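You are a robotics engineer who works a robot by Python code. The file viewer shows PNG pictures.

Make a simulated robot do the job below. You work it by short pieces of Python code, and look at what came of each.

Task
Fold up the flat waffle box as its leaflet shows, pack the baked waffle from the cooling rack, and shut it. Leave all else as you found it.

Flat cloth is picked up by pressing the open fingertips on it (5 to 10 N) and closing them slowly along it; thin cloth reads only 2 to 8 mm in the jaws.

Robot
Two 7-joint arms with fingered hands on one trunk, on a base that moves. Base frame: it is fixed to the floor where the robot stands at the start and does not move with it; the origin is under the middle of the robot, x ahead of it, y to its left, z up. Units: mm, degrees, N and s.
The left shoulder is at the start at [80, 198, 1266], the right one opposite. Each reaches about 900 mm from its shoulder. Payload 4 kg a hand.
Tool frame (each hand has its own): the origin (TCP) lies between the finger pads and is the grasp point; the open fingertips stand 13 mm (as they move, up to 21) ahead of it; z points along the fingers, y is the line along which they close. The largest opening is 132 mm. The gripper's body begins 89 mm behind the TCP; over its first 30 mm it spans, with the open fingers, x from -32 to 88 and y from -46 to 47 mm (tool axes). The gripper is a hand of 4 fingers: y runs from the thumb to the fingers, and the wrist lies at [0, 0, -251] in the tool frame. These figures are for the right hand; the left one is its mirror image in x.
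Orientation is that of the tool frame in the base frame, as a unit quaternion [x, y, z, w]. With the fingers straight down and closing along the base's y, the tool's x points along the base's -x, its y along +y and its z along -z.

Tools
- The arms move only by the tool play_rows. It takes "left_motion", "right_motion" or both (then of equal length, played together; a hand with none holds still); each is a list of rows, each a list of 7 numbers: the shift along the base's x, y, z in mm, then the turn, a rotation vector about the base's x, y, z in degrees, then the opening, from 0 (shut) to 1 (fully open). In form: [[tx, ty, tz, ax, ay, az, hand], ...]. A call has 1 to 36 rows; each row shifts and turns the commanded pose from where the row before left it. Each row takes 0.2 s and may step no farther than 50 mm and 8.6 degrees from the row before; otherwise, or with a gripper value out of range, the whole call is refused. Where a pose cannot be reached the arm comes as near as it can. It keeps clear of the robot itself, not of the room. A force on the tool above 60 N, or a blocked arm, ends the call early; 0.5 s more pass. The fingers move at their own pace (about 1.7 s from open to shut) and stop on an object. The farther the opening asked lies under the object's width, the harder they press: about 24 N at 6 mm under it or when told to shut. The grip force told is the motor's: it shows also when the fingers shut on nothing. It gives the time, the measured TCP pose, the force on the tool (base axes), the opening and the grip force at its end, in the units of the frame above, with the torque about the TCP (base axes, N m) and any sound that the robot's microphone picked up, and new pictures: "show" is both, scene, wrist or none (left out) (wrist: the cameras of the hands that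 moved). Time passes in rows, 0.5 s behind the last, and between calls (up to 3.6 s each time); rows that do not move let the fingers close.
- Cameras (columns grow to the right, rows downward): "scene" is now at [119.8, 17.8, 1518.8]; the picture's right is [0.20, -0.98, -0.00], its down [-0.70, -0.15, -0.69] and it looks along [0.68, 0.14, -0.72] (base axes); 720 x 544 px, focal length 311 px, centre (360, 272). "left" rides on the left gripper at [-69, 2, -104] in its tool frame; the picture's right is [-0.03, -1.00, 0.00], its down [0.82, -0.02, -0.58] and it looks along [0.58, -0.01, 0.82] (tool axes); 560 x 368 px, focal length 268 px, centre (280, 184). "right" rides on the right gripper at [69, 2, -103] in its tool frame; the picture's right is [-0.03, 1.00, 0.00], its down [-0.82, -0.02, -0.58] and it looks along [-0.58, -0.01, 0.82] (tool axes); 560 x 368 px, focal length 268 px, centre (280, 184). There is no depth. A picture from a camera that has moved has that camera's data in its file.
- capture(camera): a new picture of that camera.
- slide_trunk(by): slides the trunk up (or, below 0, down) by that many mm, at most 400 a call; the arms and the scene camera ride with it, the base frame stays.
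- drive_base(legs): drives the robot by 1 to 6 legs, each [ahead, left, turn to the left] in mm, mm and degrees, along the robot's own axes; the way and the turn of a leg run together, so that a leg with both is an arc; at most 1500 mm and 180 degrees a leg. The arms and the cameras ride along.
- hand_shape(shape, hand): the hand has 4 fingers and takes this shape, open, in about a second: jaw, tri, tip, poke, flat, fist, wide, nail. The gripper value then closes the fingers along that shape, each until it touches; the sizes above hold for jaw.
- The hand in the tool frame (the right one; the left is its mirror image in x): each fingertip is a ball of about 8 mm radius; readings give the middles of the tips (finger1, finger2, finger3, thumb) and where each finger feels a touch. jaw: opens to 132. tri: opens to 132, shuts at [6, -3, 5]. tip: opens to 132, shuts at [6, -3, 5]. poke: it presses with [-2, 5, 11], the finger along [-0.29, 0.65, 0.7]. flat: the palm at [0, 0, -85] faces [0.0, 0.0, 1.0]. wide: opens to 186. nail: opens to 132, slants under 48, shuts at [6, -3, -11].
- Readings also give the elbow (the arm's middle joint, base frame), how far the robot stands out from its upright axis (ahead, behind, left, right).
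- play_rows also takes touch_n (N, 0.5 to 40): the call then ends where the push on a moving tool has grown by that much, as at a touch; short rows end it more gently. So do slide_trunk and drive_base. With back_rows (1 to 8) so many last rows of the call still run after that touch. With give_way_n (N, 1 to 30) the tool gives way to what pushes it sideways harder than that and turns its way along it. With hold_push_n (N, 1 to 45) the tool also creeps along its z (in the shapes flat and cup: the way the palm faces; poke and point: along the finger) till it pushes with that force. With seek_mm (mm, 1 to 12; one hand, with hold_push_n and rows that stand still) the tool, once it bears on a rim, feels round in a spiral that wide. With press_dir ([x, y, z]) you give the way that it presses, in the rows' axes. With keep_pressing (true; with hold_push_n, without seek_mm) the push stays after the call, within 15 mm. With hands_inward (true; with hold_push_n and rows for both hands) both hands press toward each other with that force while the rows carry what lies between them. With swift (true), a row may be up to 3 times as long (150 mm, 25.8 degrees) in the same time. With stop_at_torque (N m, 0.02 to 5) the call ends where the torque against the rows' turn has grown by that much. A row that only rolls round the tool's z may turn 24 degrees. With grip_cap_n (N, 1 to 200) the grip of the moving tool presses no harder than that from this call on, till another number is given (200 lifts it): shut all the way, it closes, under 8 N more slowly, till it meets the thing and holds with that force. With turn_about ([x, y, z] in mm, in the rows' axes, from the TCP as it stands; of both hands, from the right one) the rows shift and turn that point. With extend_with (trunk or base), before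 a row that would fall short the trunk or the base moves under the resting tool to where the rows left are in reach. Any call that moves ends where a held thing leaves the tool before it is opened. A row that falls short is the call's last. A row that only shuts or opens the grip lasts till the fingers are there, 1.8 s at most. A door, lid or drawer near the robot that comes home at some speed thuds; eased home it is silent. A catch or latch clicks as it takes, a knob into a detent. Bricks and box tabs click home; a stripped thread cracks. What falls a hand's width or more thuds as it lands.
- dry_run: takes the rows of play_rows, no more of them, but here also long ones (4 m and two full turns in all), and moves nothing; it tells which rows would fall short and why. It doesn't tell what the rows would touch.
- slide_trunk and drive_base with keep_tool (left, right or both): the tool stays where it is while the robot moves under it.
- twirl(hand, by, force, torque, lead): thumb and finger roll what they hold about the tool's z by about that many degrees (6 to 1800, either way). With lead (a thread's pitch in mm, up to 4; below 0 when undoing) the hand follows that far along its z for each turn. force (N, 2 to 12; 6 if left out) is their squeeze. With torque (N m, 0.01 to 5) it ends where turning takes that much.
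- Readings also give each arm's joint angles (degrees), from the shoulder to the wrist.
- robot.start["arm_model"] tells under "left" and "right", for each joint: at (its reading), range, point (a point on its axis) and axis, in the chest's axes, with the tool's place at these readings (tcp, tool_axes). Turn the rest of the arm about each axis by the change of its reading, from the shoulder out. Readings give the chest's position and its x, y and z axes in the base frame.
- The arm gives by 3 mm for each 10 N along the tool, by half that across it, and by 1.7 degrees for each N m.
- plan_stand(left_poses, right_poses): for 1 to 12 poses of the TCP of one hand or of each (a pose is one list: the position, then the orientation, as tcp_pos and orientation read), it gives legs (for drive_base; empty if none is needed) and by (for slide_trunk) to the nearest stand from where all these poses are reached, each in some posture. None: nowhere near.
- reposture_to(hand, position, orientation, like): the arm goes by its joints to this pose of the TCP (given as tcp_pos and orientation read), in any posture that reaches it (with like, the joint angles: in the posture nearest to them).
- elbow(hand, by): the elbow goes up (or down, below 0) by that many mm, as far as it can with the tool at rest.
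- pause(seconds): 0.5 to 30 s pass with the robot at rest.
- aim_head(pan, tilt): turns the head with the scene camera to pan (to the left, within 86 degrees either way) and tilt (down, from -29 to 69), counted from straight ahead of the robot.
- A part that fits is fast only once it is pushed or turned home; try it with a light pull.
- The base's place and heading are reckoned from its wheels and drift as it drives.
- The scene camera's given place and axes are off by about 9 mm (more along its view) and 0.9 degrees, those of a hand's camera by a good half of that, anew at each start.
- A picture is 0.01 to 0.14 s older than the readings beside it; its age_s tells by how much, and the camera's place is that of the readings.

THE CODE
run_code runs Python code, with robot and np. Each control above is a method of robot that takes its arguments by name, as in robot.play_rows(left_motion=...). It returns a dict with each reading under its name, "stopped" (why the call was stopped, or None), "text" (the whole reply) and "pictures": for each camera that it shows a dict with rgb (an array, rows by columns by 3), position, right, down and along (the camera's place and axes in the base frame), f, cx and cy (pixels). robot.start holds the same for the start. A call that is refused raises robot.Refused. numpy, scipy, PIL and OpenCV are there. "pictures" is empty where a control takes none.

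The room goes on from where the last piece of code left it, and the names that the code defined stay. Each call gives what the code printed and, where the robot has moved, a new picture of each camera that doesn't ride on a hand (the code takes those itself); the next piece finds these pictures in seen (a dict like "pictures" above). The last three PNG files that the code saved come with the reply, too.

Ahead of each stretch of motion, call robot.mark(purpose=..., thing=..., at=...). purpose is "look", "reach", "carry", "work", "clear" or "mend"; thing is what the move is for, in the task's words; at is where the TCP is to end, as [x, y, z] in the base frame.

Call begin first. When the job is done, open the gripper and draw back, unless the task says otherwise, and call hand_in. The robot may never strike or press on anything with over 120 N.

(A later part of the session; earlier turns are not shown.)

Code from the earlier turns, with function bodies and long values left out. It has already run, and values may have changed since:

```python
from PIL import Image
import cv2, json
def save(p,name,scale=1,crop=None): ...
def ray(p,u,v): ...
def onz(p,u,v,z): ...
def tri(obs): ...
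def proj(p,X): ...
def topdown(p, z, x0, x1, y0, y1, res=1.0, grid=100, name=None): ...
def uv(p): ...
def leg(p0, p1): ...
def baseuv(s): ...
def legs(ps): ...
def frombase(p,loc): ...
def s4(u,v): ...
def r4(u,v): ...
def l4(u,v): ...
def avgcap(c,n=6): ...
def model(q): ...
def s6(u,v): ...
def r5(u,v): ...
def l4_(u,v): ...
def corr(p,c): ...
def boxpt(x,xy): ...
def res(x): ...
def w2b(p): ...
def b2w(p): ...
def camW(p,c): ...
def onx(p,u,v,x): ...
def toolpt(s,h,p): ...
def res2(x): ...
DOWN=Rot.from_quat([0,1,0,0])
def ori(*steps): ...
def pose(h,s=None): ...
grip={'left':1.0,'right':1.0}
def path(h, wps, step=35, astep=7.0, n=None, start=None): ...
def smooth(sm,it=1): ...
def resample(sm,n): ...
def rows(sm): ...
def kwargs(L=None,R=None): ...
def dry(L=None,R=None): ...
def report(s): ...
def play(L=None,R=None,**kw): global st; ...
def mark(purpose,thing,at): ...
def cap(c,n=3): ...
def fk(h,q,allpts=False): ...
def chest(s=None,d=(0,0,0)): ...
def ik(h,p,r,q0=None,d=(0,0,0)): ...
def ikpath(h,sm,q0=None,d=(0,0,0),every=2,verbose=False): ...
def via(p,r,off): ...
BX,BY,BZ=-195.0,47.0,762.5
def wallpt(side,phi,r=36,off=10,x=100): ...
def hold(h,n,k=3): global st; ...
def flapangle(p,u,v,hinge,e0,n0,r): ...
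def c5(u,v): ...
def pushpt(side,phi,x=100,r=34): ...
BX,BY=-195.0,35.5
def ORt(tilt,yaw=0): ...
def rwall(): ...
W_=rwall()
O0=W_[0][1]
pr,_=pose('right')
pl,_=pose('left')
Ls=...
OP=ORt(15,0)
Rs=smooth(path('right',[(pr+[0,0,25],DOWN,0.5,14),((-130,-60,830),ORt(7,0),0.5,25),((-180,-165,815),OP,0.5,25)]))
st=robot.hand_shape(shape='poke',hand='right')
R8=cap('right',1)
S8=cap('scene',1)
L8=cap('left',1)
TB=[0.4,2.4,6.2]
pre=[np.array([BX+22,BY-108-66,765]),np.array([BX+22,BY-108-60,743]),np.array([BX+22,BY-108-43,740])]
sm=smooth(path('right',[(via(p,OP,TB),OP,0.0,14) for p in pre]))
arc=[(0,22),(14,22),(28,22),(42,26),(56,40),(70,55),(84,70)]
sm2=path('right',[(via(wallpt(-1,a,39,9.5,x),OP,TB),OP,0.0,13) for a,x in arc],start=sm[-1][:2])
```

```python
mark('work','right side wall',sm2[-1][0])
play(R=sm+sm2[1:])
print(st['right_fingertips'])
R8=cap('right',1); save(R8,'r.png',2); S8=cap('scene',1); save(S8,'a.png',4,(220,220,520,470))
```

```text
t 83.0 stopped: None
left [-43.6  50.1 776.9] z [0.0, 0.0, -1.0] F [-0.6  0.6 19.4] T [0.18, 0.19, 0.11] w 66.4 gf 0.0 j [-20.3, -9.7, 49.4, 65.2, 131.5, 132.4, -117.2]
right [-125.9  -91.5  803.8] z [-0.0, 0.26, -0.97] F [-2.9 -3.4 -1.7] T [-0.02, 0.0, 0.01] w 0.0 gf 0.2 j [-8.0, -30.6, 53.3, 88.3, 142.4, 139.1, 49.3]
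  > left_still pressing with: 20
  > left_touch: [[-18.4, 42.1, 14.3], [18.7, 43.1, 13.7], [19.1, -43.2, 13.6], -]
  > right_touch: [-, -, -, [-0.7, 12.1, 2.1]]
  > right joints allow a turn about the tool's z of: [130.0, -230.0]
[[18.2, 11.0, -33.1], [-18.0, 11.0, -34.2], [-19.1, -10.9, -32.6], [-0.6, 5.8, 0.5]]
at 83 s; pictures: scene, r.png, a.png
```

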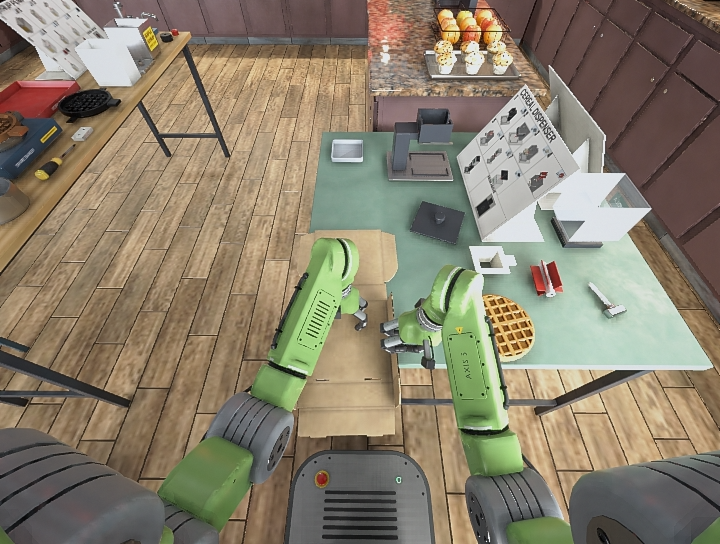

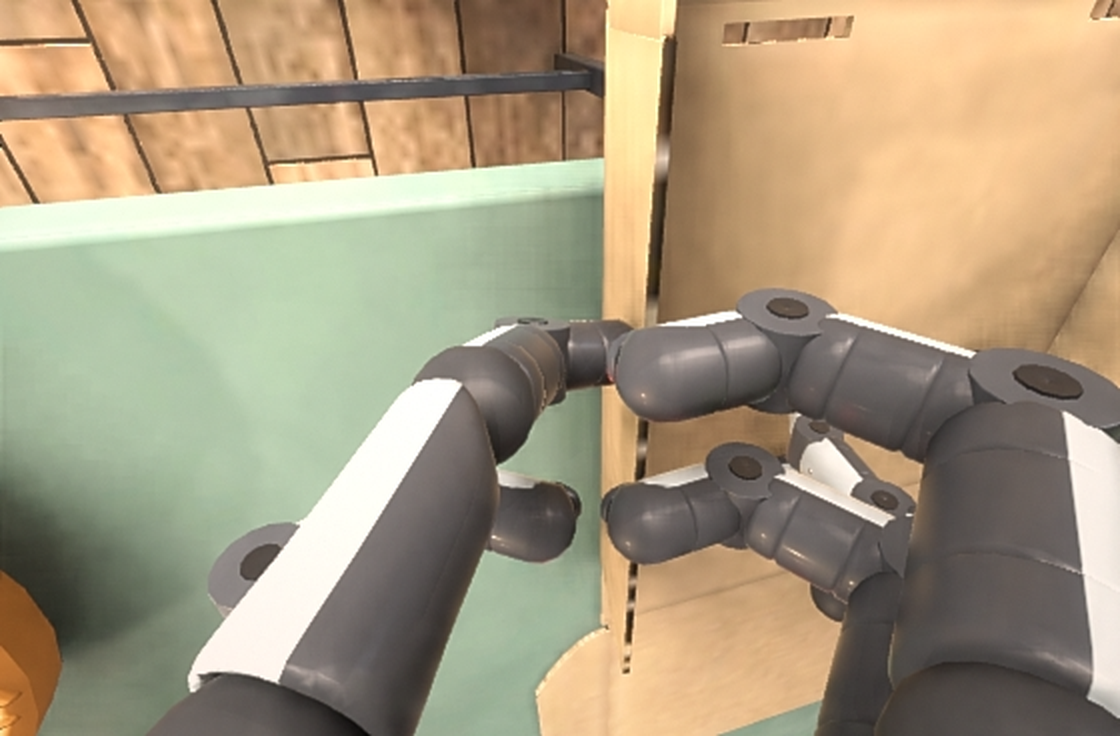

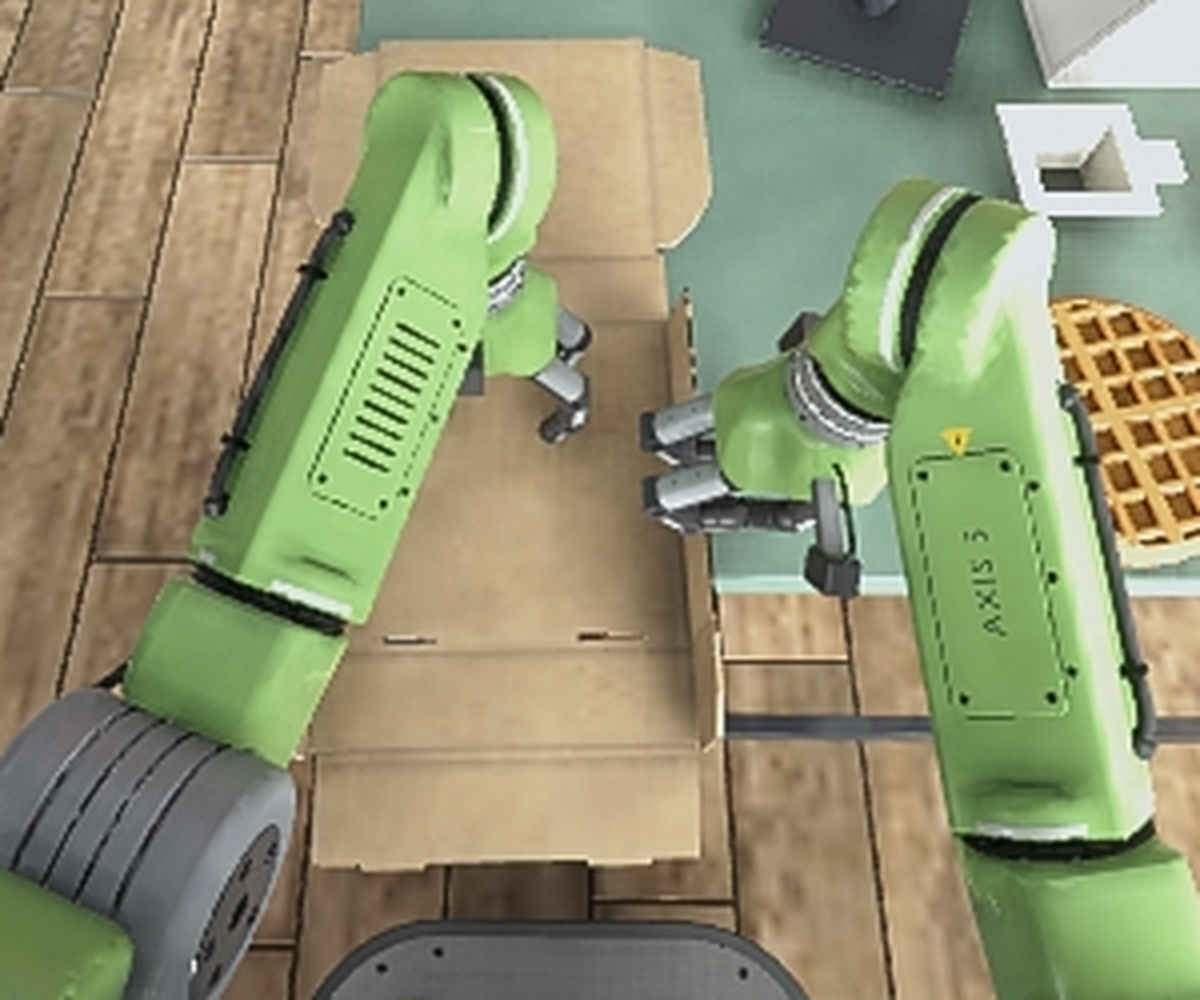

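```python
def c4(u,v): return 220+u/4,220+v/4
print(flapangle(S8,*c4(686,289),(BX+213,-70,BZ-1.5),(0,-1,0),(0,0,1),50))
BY=36
sm=path('right',[(via(wallpt(-1,a,r,9.5,70),OP,TB),OP,0.0,12) for a,r in [(97,37),(110,36),(123,36),(136,36),(136,36),(136,36)]])
mark('work','right side wall',sm[-1][0])
play(R=sm)
print(st['right_fingertips'])
R8=cap('right',1); save(R8,'r.png',2); S8=cap('scene',1); save(S8,'a.png',4,(220,220,520,470))
```

```text
(np.float64(81.5), np.float64(0.6))
t 84.7 stopped: None
left [-43.7  49.6 777.2] z [0.0, -0.0, -1.0] F [-0.4 -0.6 19.3] T [0.23, 0.15, 0.06] w 66.6 gf 0.1 j [-20.3, -9.7, 49.3, 65.2, 131.6, 132.3, -117.1]
right [-120.8  -59.1  801.3] z [0.01, 0.26, -0.97] F [ 0.8 -6.7  5.3] T [-0.14, 0.01, 0.01] w 0.0 gf 0.1 j [-14.2, -27.3, 50.3, 88.4, 143.8, 136.4, 57.2]
  > left_mean force: [-0.17, 0.26, 18.99]
  > left_still pressing with: 20
  > left_touch: [[-18.0, 42.4, 14.3], [18.3, 41.3, 14.2], [18.9, -43.4, 13.9], -]
  > right_mean force: [5.8, -2.09, 6.68]
  > right_touch: [-, -, -, [0.2, -10.5, 15.7]]
  > right joints allow a turn about the tool's z of: [120.0, -240.0]
[[18.2, 11.0, -33.1], [-18.0, 11.0, -34.2], [-19.1, -10.9, -32.6], [-0.2, -10.5, 6.9]]
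at 85 s; pictures: scene, r.png, a.png
```

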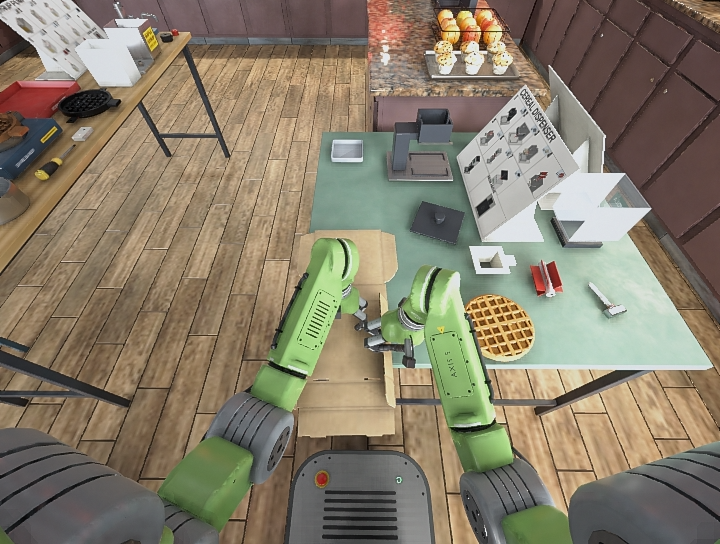

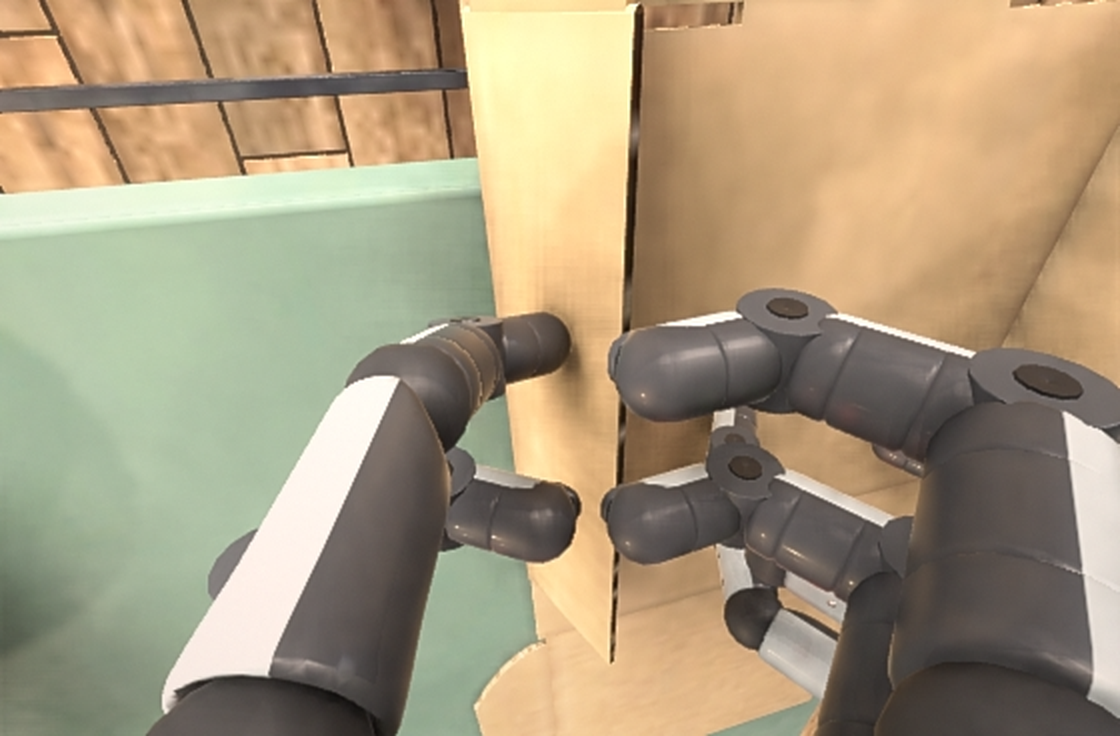

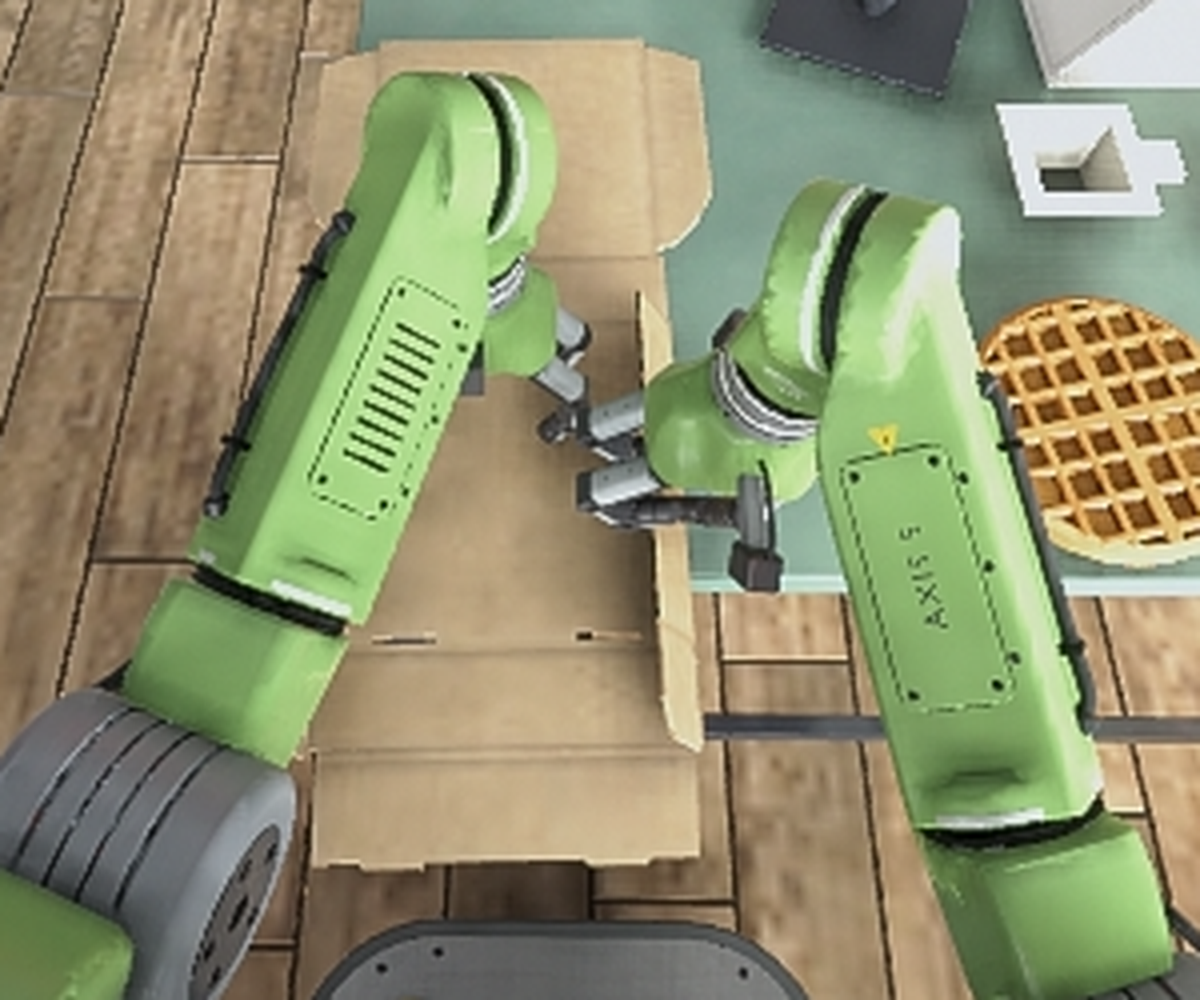

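```python
print(flapangle(S8,*c4(639,290),(BX+213,-70,BZ-1.5),(0,-1,0),(0,0,1),50))
p,r=pose('right')
play(R=path('right',[(p+[0,10,-2],r,0.0,12),(p+[0,19,-6],r,0.0,12),(None,None,None,10,3)]))
print(st['right_fingertips'])
R8=cap('right',1); save(R8,'r.png',2); S8=cap('scene',1); save(S8,'a.png',4,(220,220,520,470))
```

```text
(np.float64(115.5), np.float64(1.2))
t 86.5 stopped: None
left [-42.5  49.4 777.4] z [0.0, 0.01, -1.0] F [ 3.4  7.7 20.2] T [0.19, 0.23, -0.22] w 66.9 gf 0.0 j [-20.2, -9.5, 49.4, 64.9, 131.3, 132.2, -117.8]
right [-121.   -42.5  797.2] z [0.0, 0.24, -0.97] F [ -0.8 -18.6  10.1] T [-0.43, 0.02, 0.01] w 0.0 gf 0.1 j [-17.5, -25.6, 48.9, 87.8, 143.5, 135.1, 60.6]
  > left_mean force: [-3.98, 3.8, 19.15]
  > left_still pressing with: 20
  > left_touch: [[-17.9, 41.6, 15.2], [19.2, 48.0, 13.6], [19.0, -37.8, 14.5], -]
  > right_mean force: [15.72, -7.35, 11.26]
  > right_touch: [-, -, -, [1.1, -8.4, 18.0]]
  > right joints allow a turn about the tool's z of: [110.0, -240.0]
[[18.2, 11.0, -33.1], [-18.0, 11.0, -34.2], [-19.1, -10.9, -32.6], [-0.3, -7.6, 8.1]]
at 87 s; pictures: scene, r.png, a.png
```

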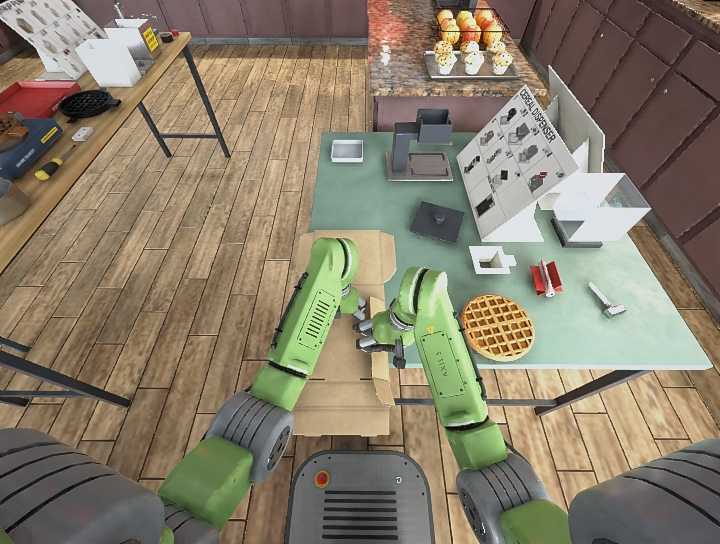

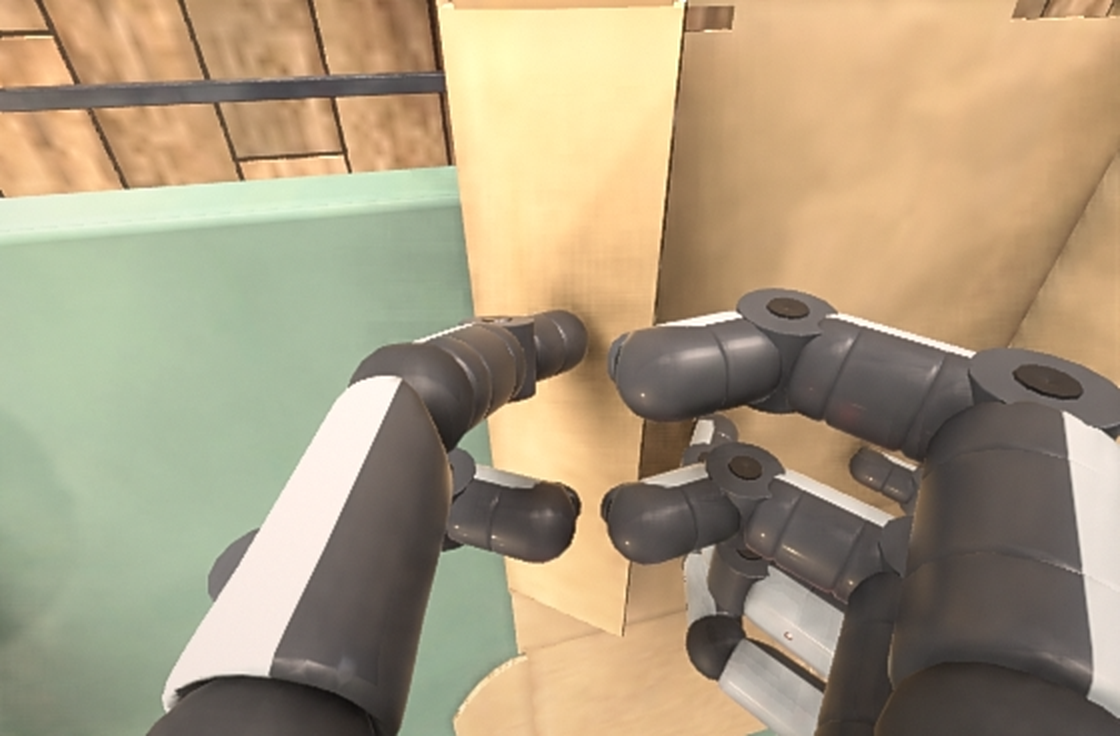

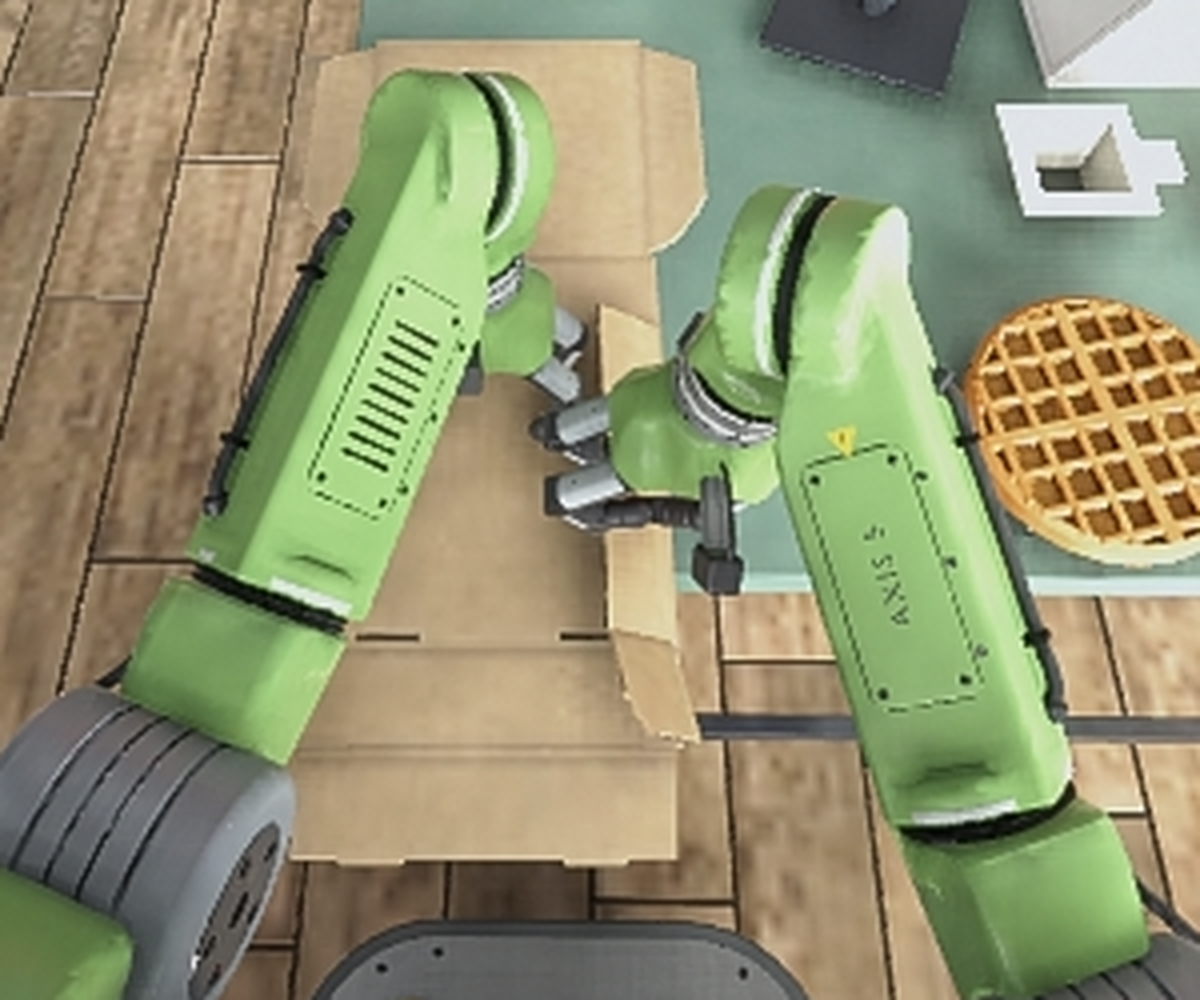

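```python
print(flapangle(S8,*c4(599,305),(BX+213,-63,BZ-1.5),(0,-1,0),(0,0,1),50))
p,r=pose('right'); p0=p+[0,3,-3]
sm=smooth(path('right',[((-121,-60,803),OP,0.0,14),((-124,-85,806),OP,0.0,16),((-150,-112,804),OP,0.0,22),((-232,-112,799),OP,0.0,25)],start=(p0,OP)))
mark('reach','right ear',sm[-1][0])
play(R=sm)
R9=cap('right',1); save(R9,'r.png',2); S9=cap('scene',1); save(S9,'a.png',4,(220,220,520,470)); L9=cap('left',1); save(L9,'l.png',2)
```

```text
(np.float64(143.0), np.float64(0.4))
t 90.0 stopped: None
left [-43.1  48.2 778. ] z [0.0, 0.0, -1.0] F [ 2.  -2.6 18.5] T [0.12, 0.1, 0.06] w 66.9 gf 0.1 j [-20.5, -9.5, 49.2, 65.1, 131.6, 132.1, -117.3]
right [-232.6 -108.5  795.3] z [-0.0, 0.26, -0.97] F [ 0.  -1.1 -0.2] T [0.0, -0.01, -0.01] w 0.0 gf 0.1 j [-7.4, -50.2, 47.8, 110.2, 145.8, 134.0, 51.1]
  > left_still pressing with: 20
  > left_touch: [[-18.4, 44.5, 14.6], [18.6, 39.5, 14.2], [18.9, -43.3, 13.6], -]
  > right joints allow a turn about the tool's z of: [130.0, -230.0]
at 90 s; pictures: scene, r.png, a.png, l.png
```

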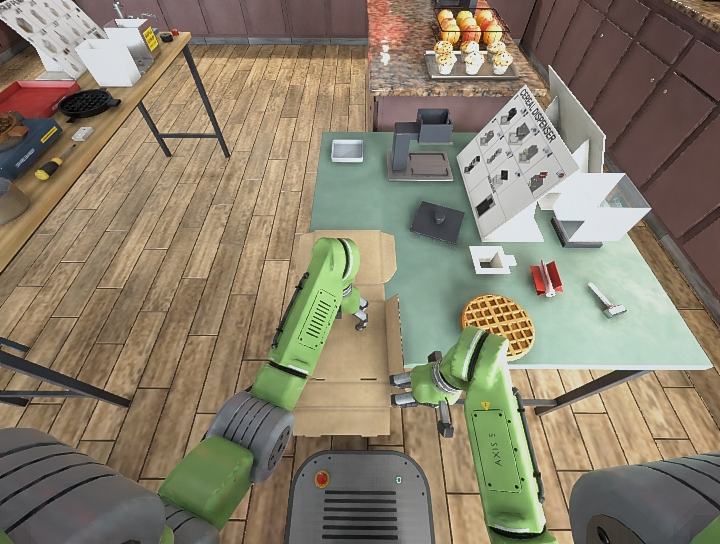

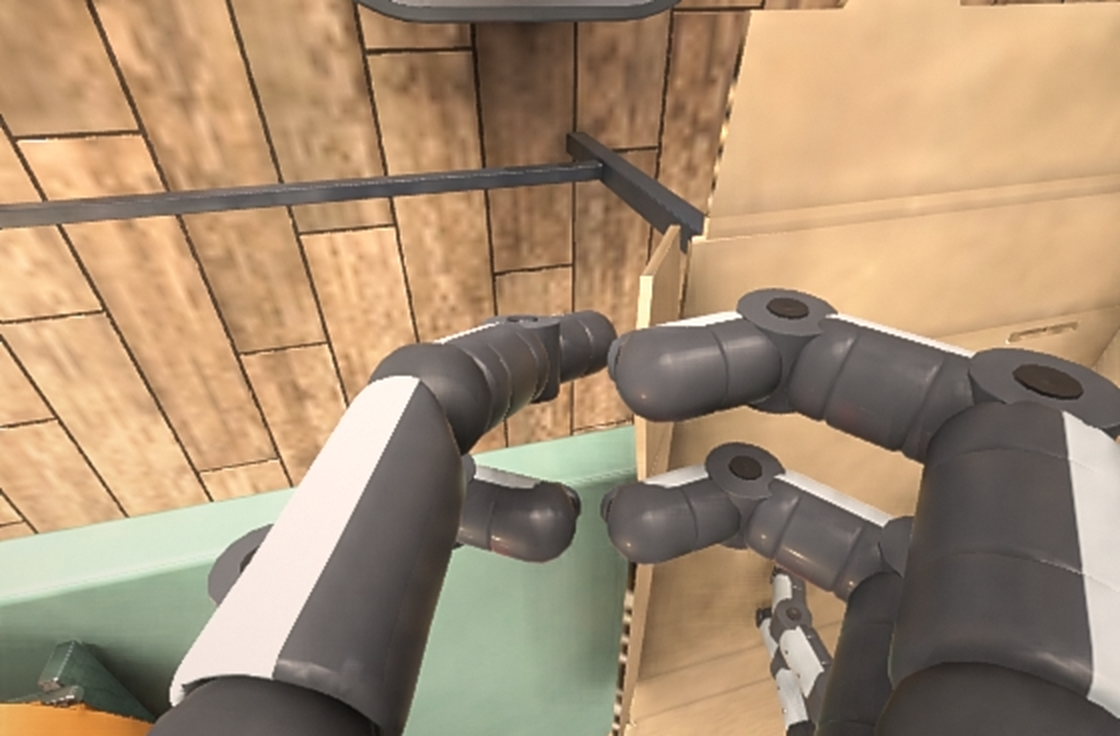

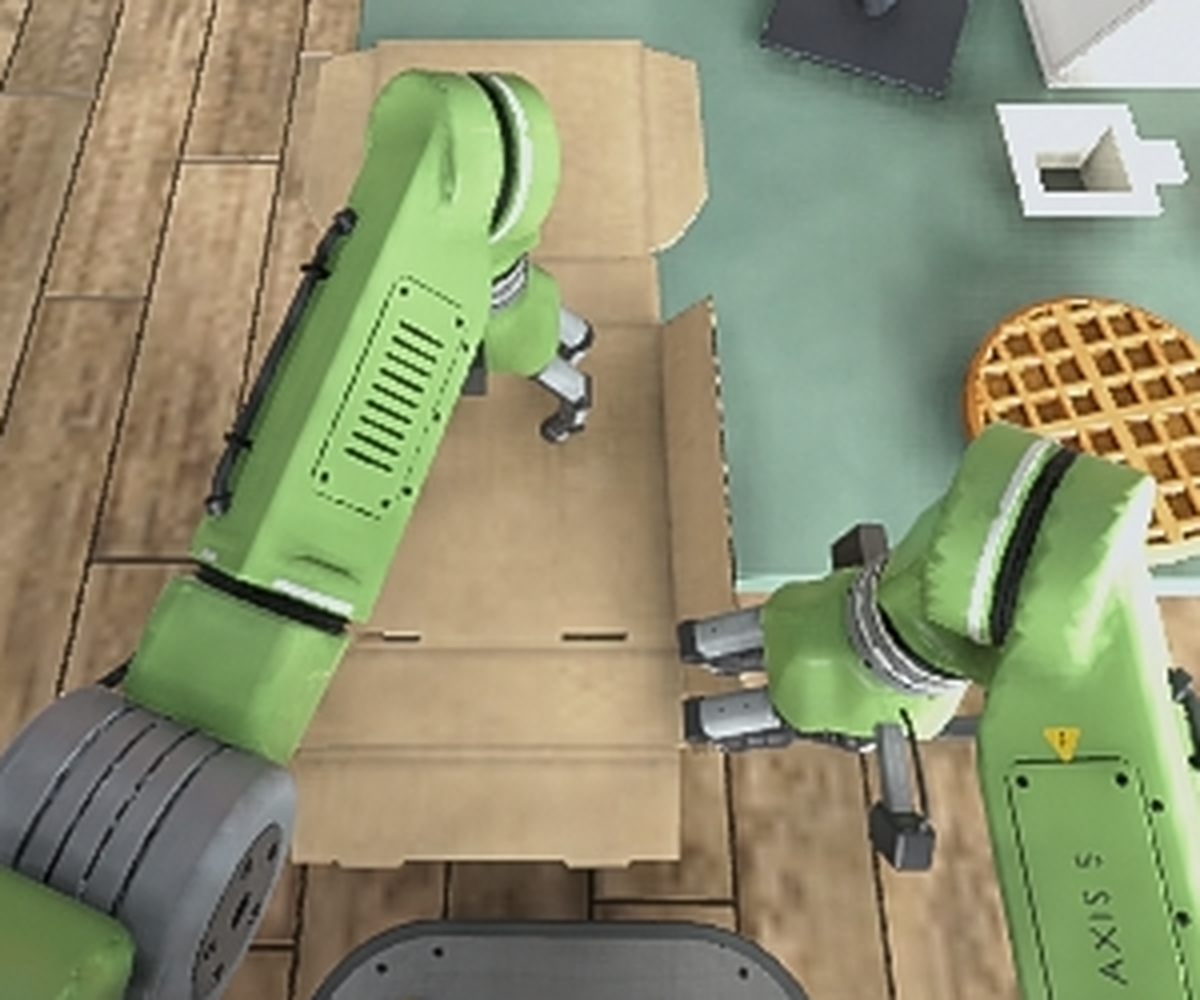

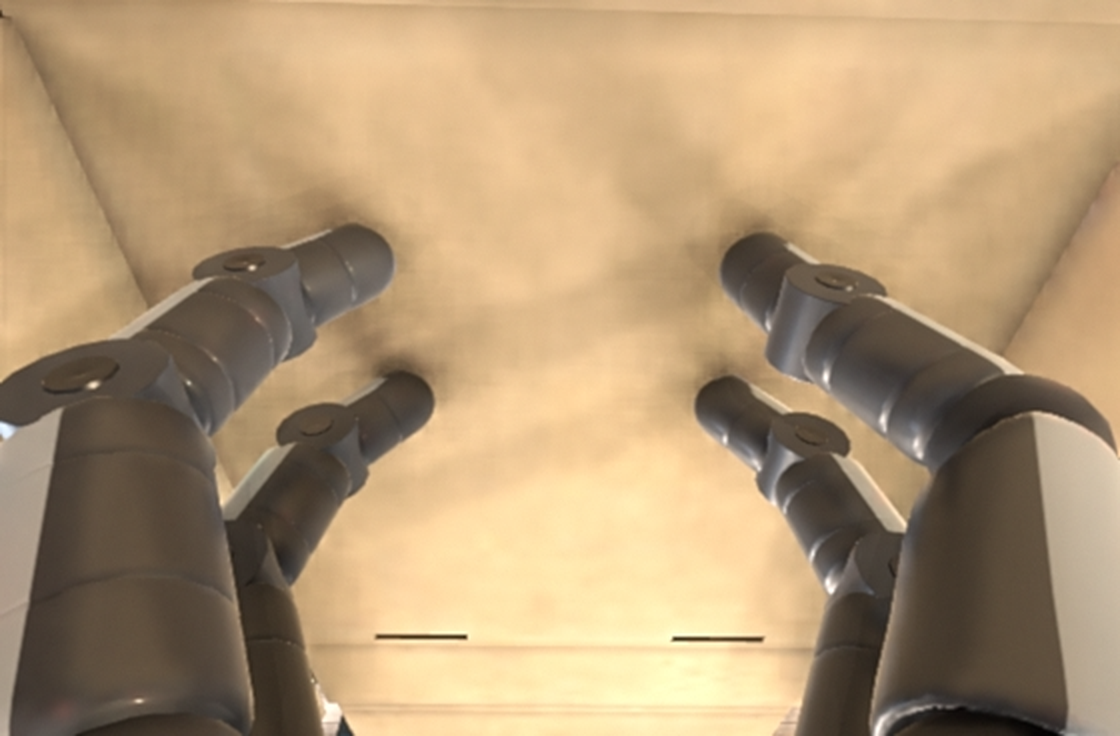

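```python
print('scene',[onz(S9,*c4(*q),BZ) for q in [(664,324),(677,650),(679,859),(294,858),(641,43),(378,42),(563,637),(626,637)]])
print('L',[onz(L9,u/2,v/2,BZ) for u,v in [(376,637),(467,637),(672,638),(764,638),(5,14)]])
print('R',[onz(R9,u/2,v/2,BZ) for u,v in [(749,11),(708,217),(1010,337),(1076,325)]])
print(flapangle(S9,*c4(711,296),(BX+214,-64,BZ-1.5),(0,-1,0),(0,0,1),50))
print(flapangle(R9,644/2,475/2,(BX+4,-64,BZ-1.5),(0,-1,0),(0,0,1),50))
save(L9,'l.png',6,(130,290,430,368))
```

```text
scene [array([ 21.1, -67.1, 762.5]), array([-193.1,  -64.3,  762.5]), array([-300.3,  -59.5,  762.5]), array([-299.8,  142.4,  762.5]), array([274.9, -61.1, 762.5]), array([275.4, 146.4, 762.5]), array([-185.8,    1.2,  762.5]), array([-185.8,  -35.2,  762.5])]
L [array([-192.4,  120.3,  762.5]), array([-191.6,   83.3,  762.5]), array([-190.7,   -0.1,  762.5]), array([-189.9,  -37.6,  762.5]), array([ 18.2, 150.9, 762.5])]
R [array([-298.3,  -58.6,  762.5]), array([-249.4,  -61.5,  762.5]), array([-183.4,   84.9,  762.5]), array([-183.2,  120.1,  762.5])]
(np.float64(53.0), np.float64(0.4))
(np.float64(55.0), np.float64(3.1))
at 90 s; pictures: l.png
```

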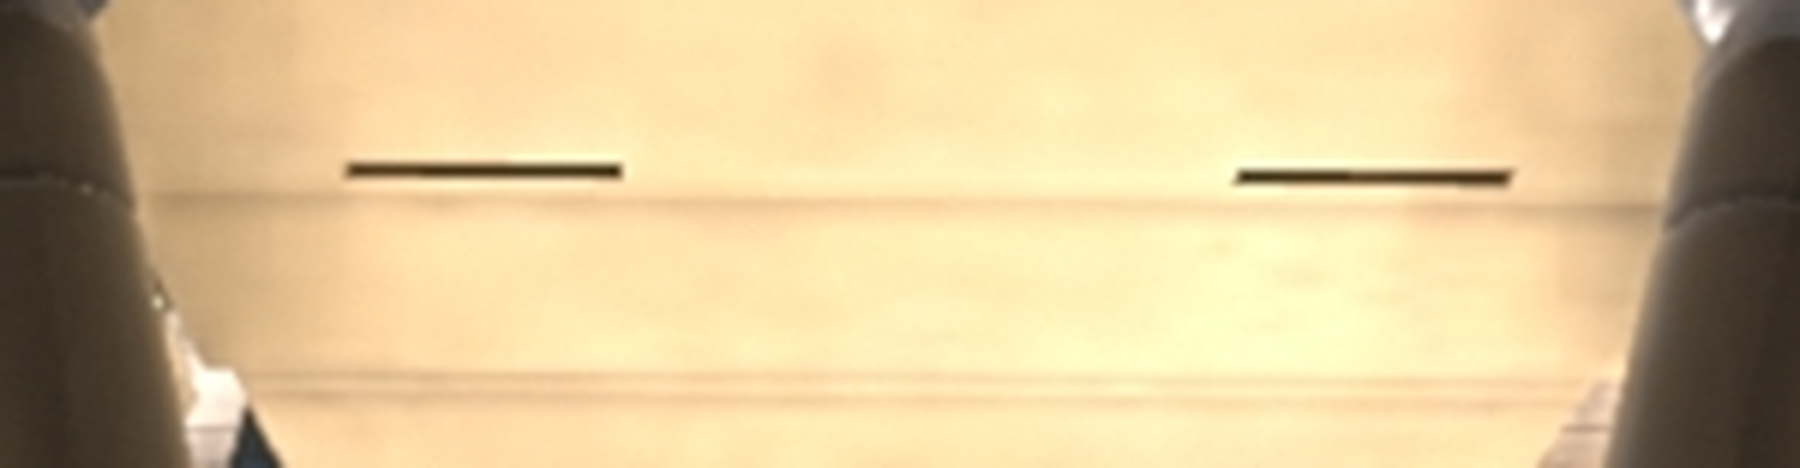

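```python
def wire(p,segs,scale=2,crop=None,name='w.png'):
    a=p['rgb']; x0=y0=0
    if crop: a=a[crop[1]:crop[3],crop[0]:crop[2]]; x0,y0=crop[:2]
    im=np.array(Image.fromarray(a).resize((int(a.shape[1]*scale),int(a.shape[0]*scale)),Image.LANCZOS))
    for s_ in segs:
        col=s_[2] if len(s_)>2 else (255,0,0)
        A,B=np.array(s_[0],float),np.array(s_[1],float); pts=[A+(B-A)*t for t in np.linspace(0,1,12)]
        pts=[(proj(p,q)-[x0,y0])*scale for q in pts if (q-p['position'])@p['along']>10]
        for u,v in zip(pts[:-1],pts[1:]): cv2.line(im,tuple(np.clip(u,-9000,9000).astype(int).tolist()),tuple(np.clip(v,-9000,9000).astype(int).tolist()),col,1,cv2.LINE_AA)
    Image.fromarray(im).save(name)
BX,BY=-193.5,42.0
segs=[]
for a,col in [(50,(255,0,0)),(65,(0,255,0)),(77,(0,0,255)),(90,(255,0,255))]:
    for sd in (1,-1): segs.append((wallpt(sd,a,50,0,-57),wallpt(sd,a,50,0,211),col))
wire(L9,segs,2.5,name='l.png'); wire(R9,segs,2.5,name='r.png'); wire(S9,segs,5,(240,250,460,450),name='a.png')
```

```text
at 90 s; pictures: l.png, r.png, a.png
```

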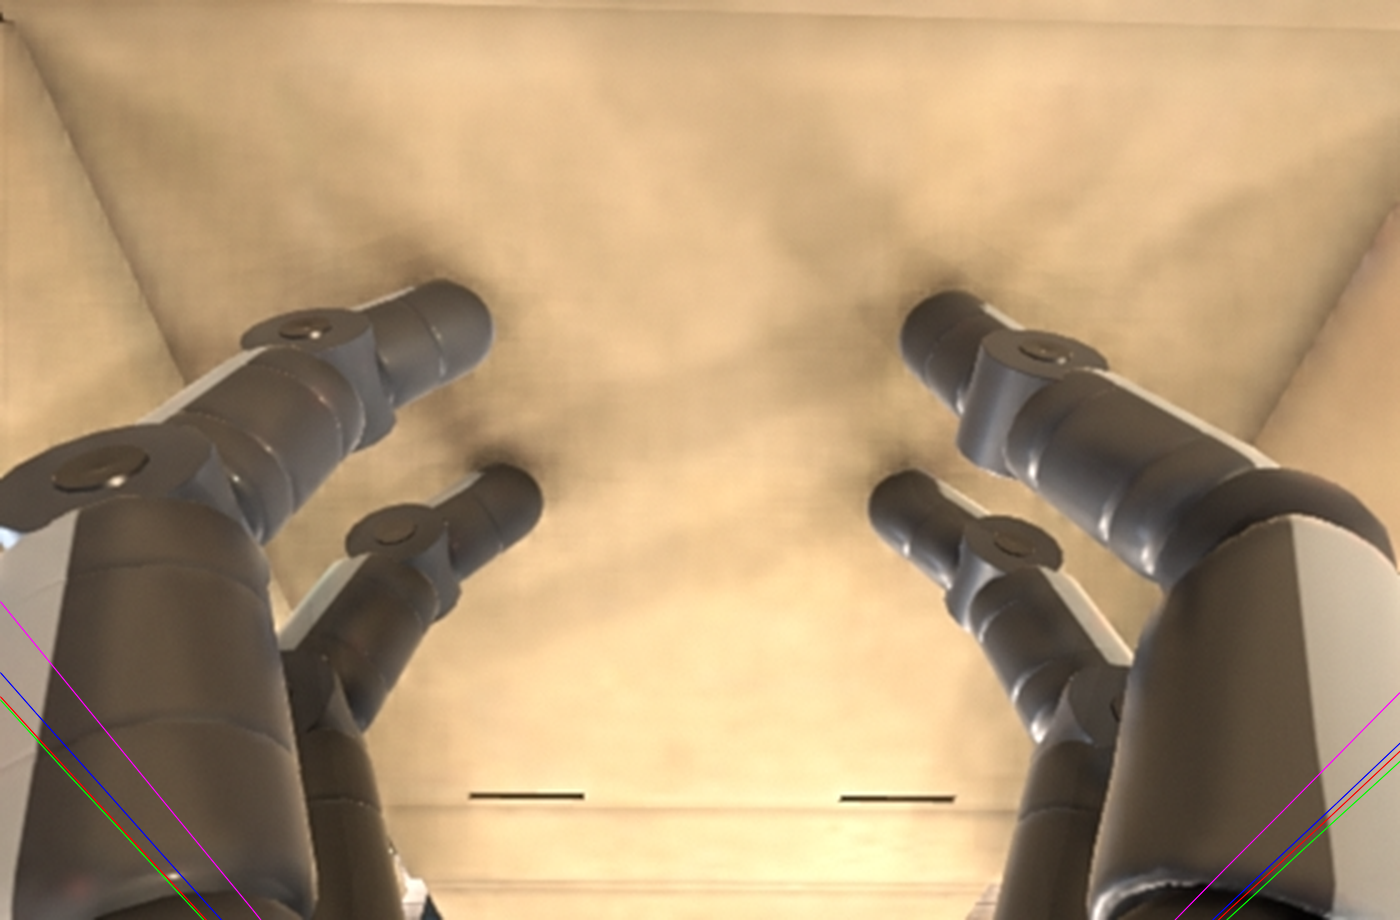

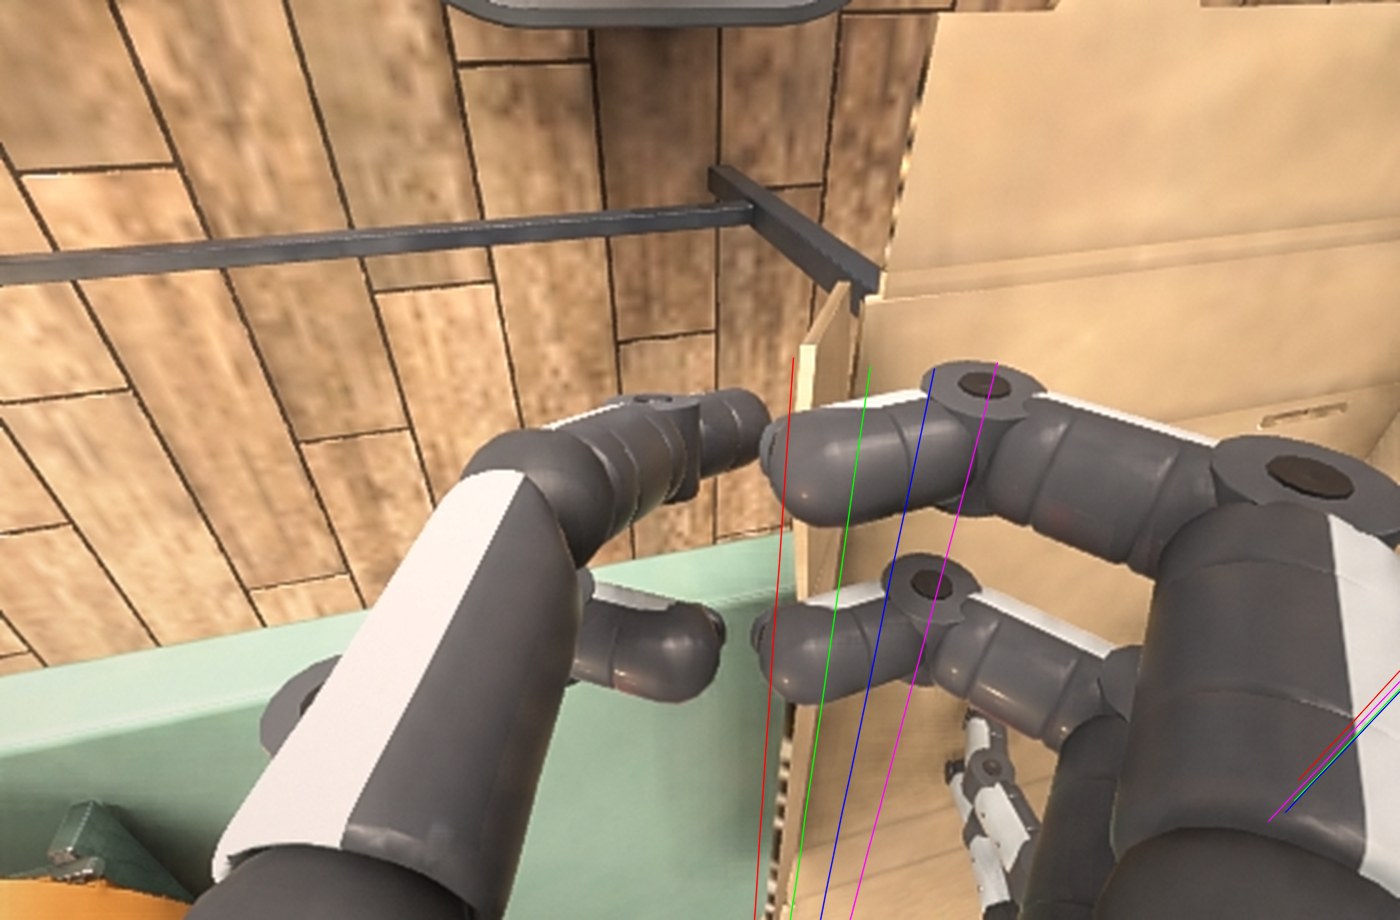

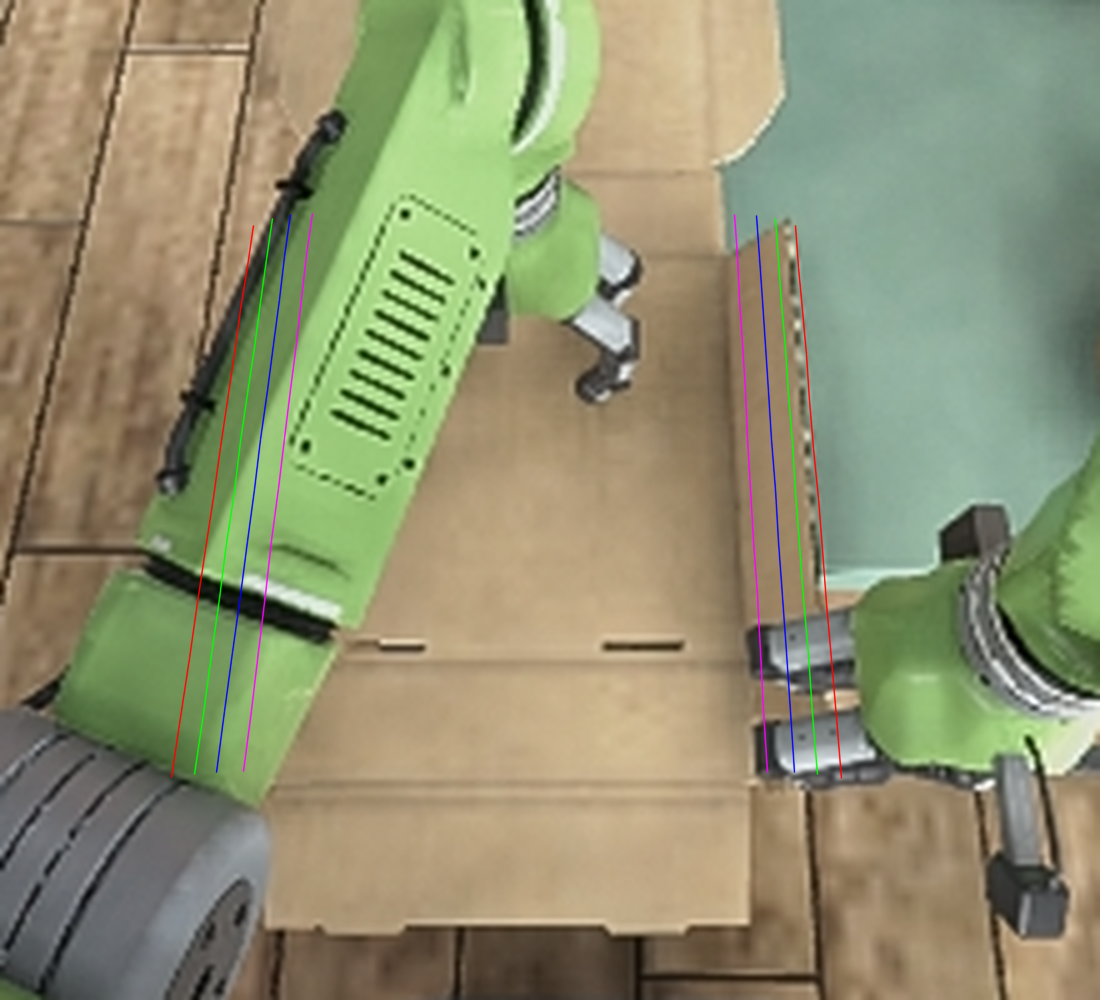

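```python
sm=smooth(path('right',[((-175,-116,798),OP,0.0,25),((-125,-110,799),OP,0.0,20)]))
sm+=path('right',[((-118,y,z),OP,0.0,16) for y,z in [(-98,802),(-84,805),(-70,805),(-58,802),(-48,797)]]+[(None,None,None,10,10)],start=sm[-1][:2])[1:]
mark('work','right side wall',sm[-1][0])
play(R=sm)
print(st['right_fingertips'])
S8=cap('scene',1); save(S8,'a.png',4,(220,220,520,470))
st=robot.pause(seconds=1.0); report(st)
```

```text
t 94.7 stopped: None
left [-43.   47.9 778.3] z [0.0, 0.0, -1.0] F [ 0.3 -3.3 20.5] T [0.16, 0.28, 0.03] w 65.9 gf 0.0 j [-20.5, -9.3, 48.8, 64.9, 131.9, 131.7, -117.0]
right [-117.1  -51.8  797.3] z [0.0, 0.26, -0.97] F [ 0.9 -4.3  2. ] T [-0.05, 0.01, 0.01] w 0.0 gf 0.2 j [-15.3, -24.7, 47.1, 88.5, 144.3, 135.5, 58.8]
  > left_mean force: [2.47, -0.3, 20.45]
  > left_still pressing with: 20
  > left_touch: [[-17.7, 40.1, 13.6], [18.2, 44.1, 14.1], [17.7, -42.3, 14.7], -]
  > right_mean force: [4.68, -1.72, 2.52]
  > right_touch: [-, -, -, [0.4, 1.0, 15.0]]
  > right joints allow a turn about the tool's z of: [120.0, -240.0]
[[18.2, 11.0, -33.1], [-18.0, 11.0, -34.2], [-19.1, -10.9, -32.6], [-0.1, -0.3, 5.5]]
t 95.7 stopped: None
left [-43.   48.7 778.2] z [-0.0, 0.0, -1.0] F [-0.3 -1.5 21.2] T [0.24, 0.15, 0.02] w 66.8 gf 0.0 j [-20.5, -9.3, 48.8, 64.9, 131.8, 131.7, -117.0]
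right [-117.5  -51.4  797.3] z [-0.0, 0.26, -0.97] F [-0.9 -4.4  2.5] T [-0.1, -0.02, 0.02] w 0.0 gf 0.0 j [-15.3, -24.7, 47.1, 88.5, 144.3, 135.6, 58.8]
  > left_mean force: [1.8, -0.3, 20.21]
  > left_still pressing with: 20
  > left_touch: [[-18.6, 43.6, 14.2], [18.5, 42.8, 14.5], [19.9, -41.7, 14.2], -]
  > right_mean force: [5.02, -1.8, 1.79]
  > right_touch: [-, -, -, [0.9, -0.2, 16.4]]
at 96 s; pictures: scene, a.png
```

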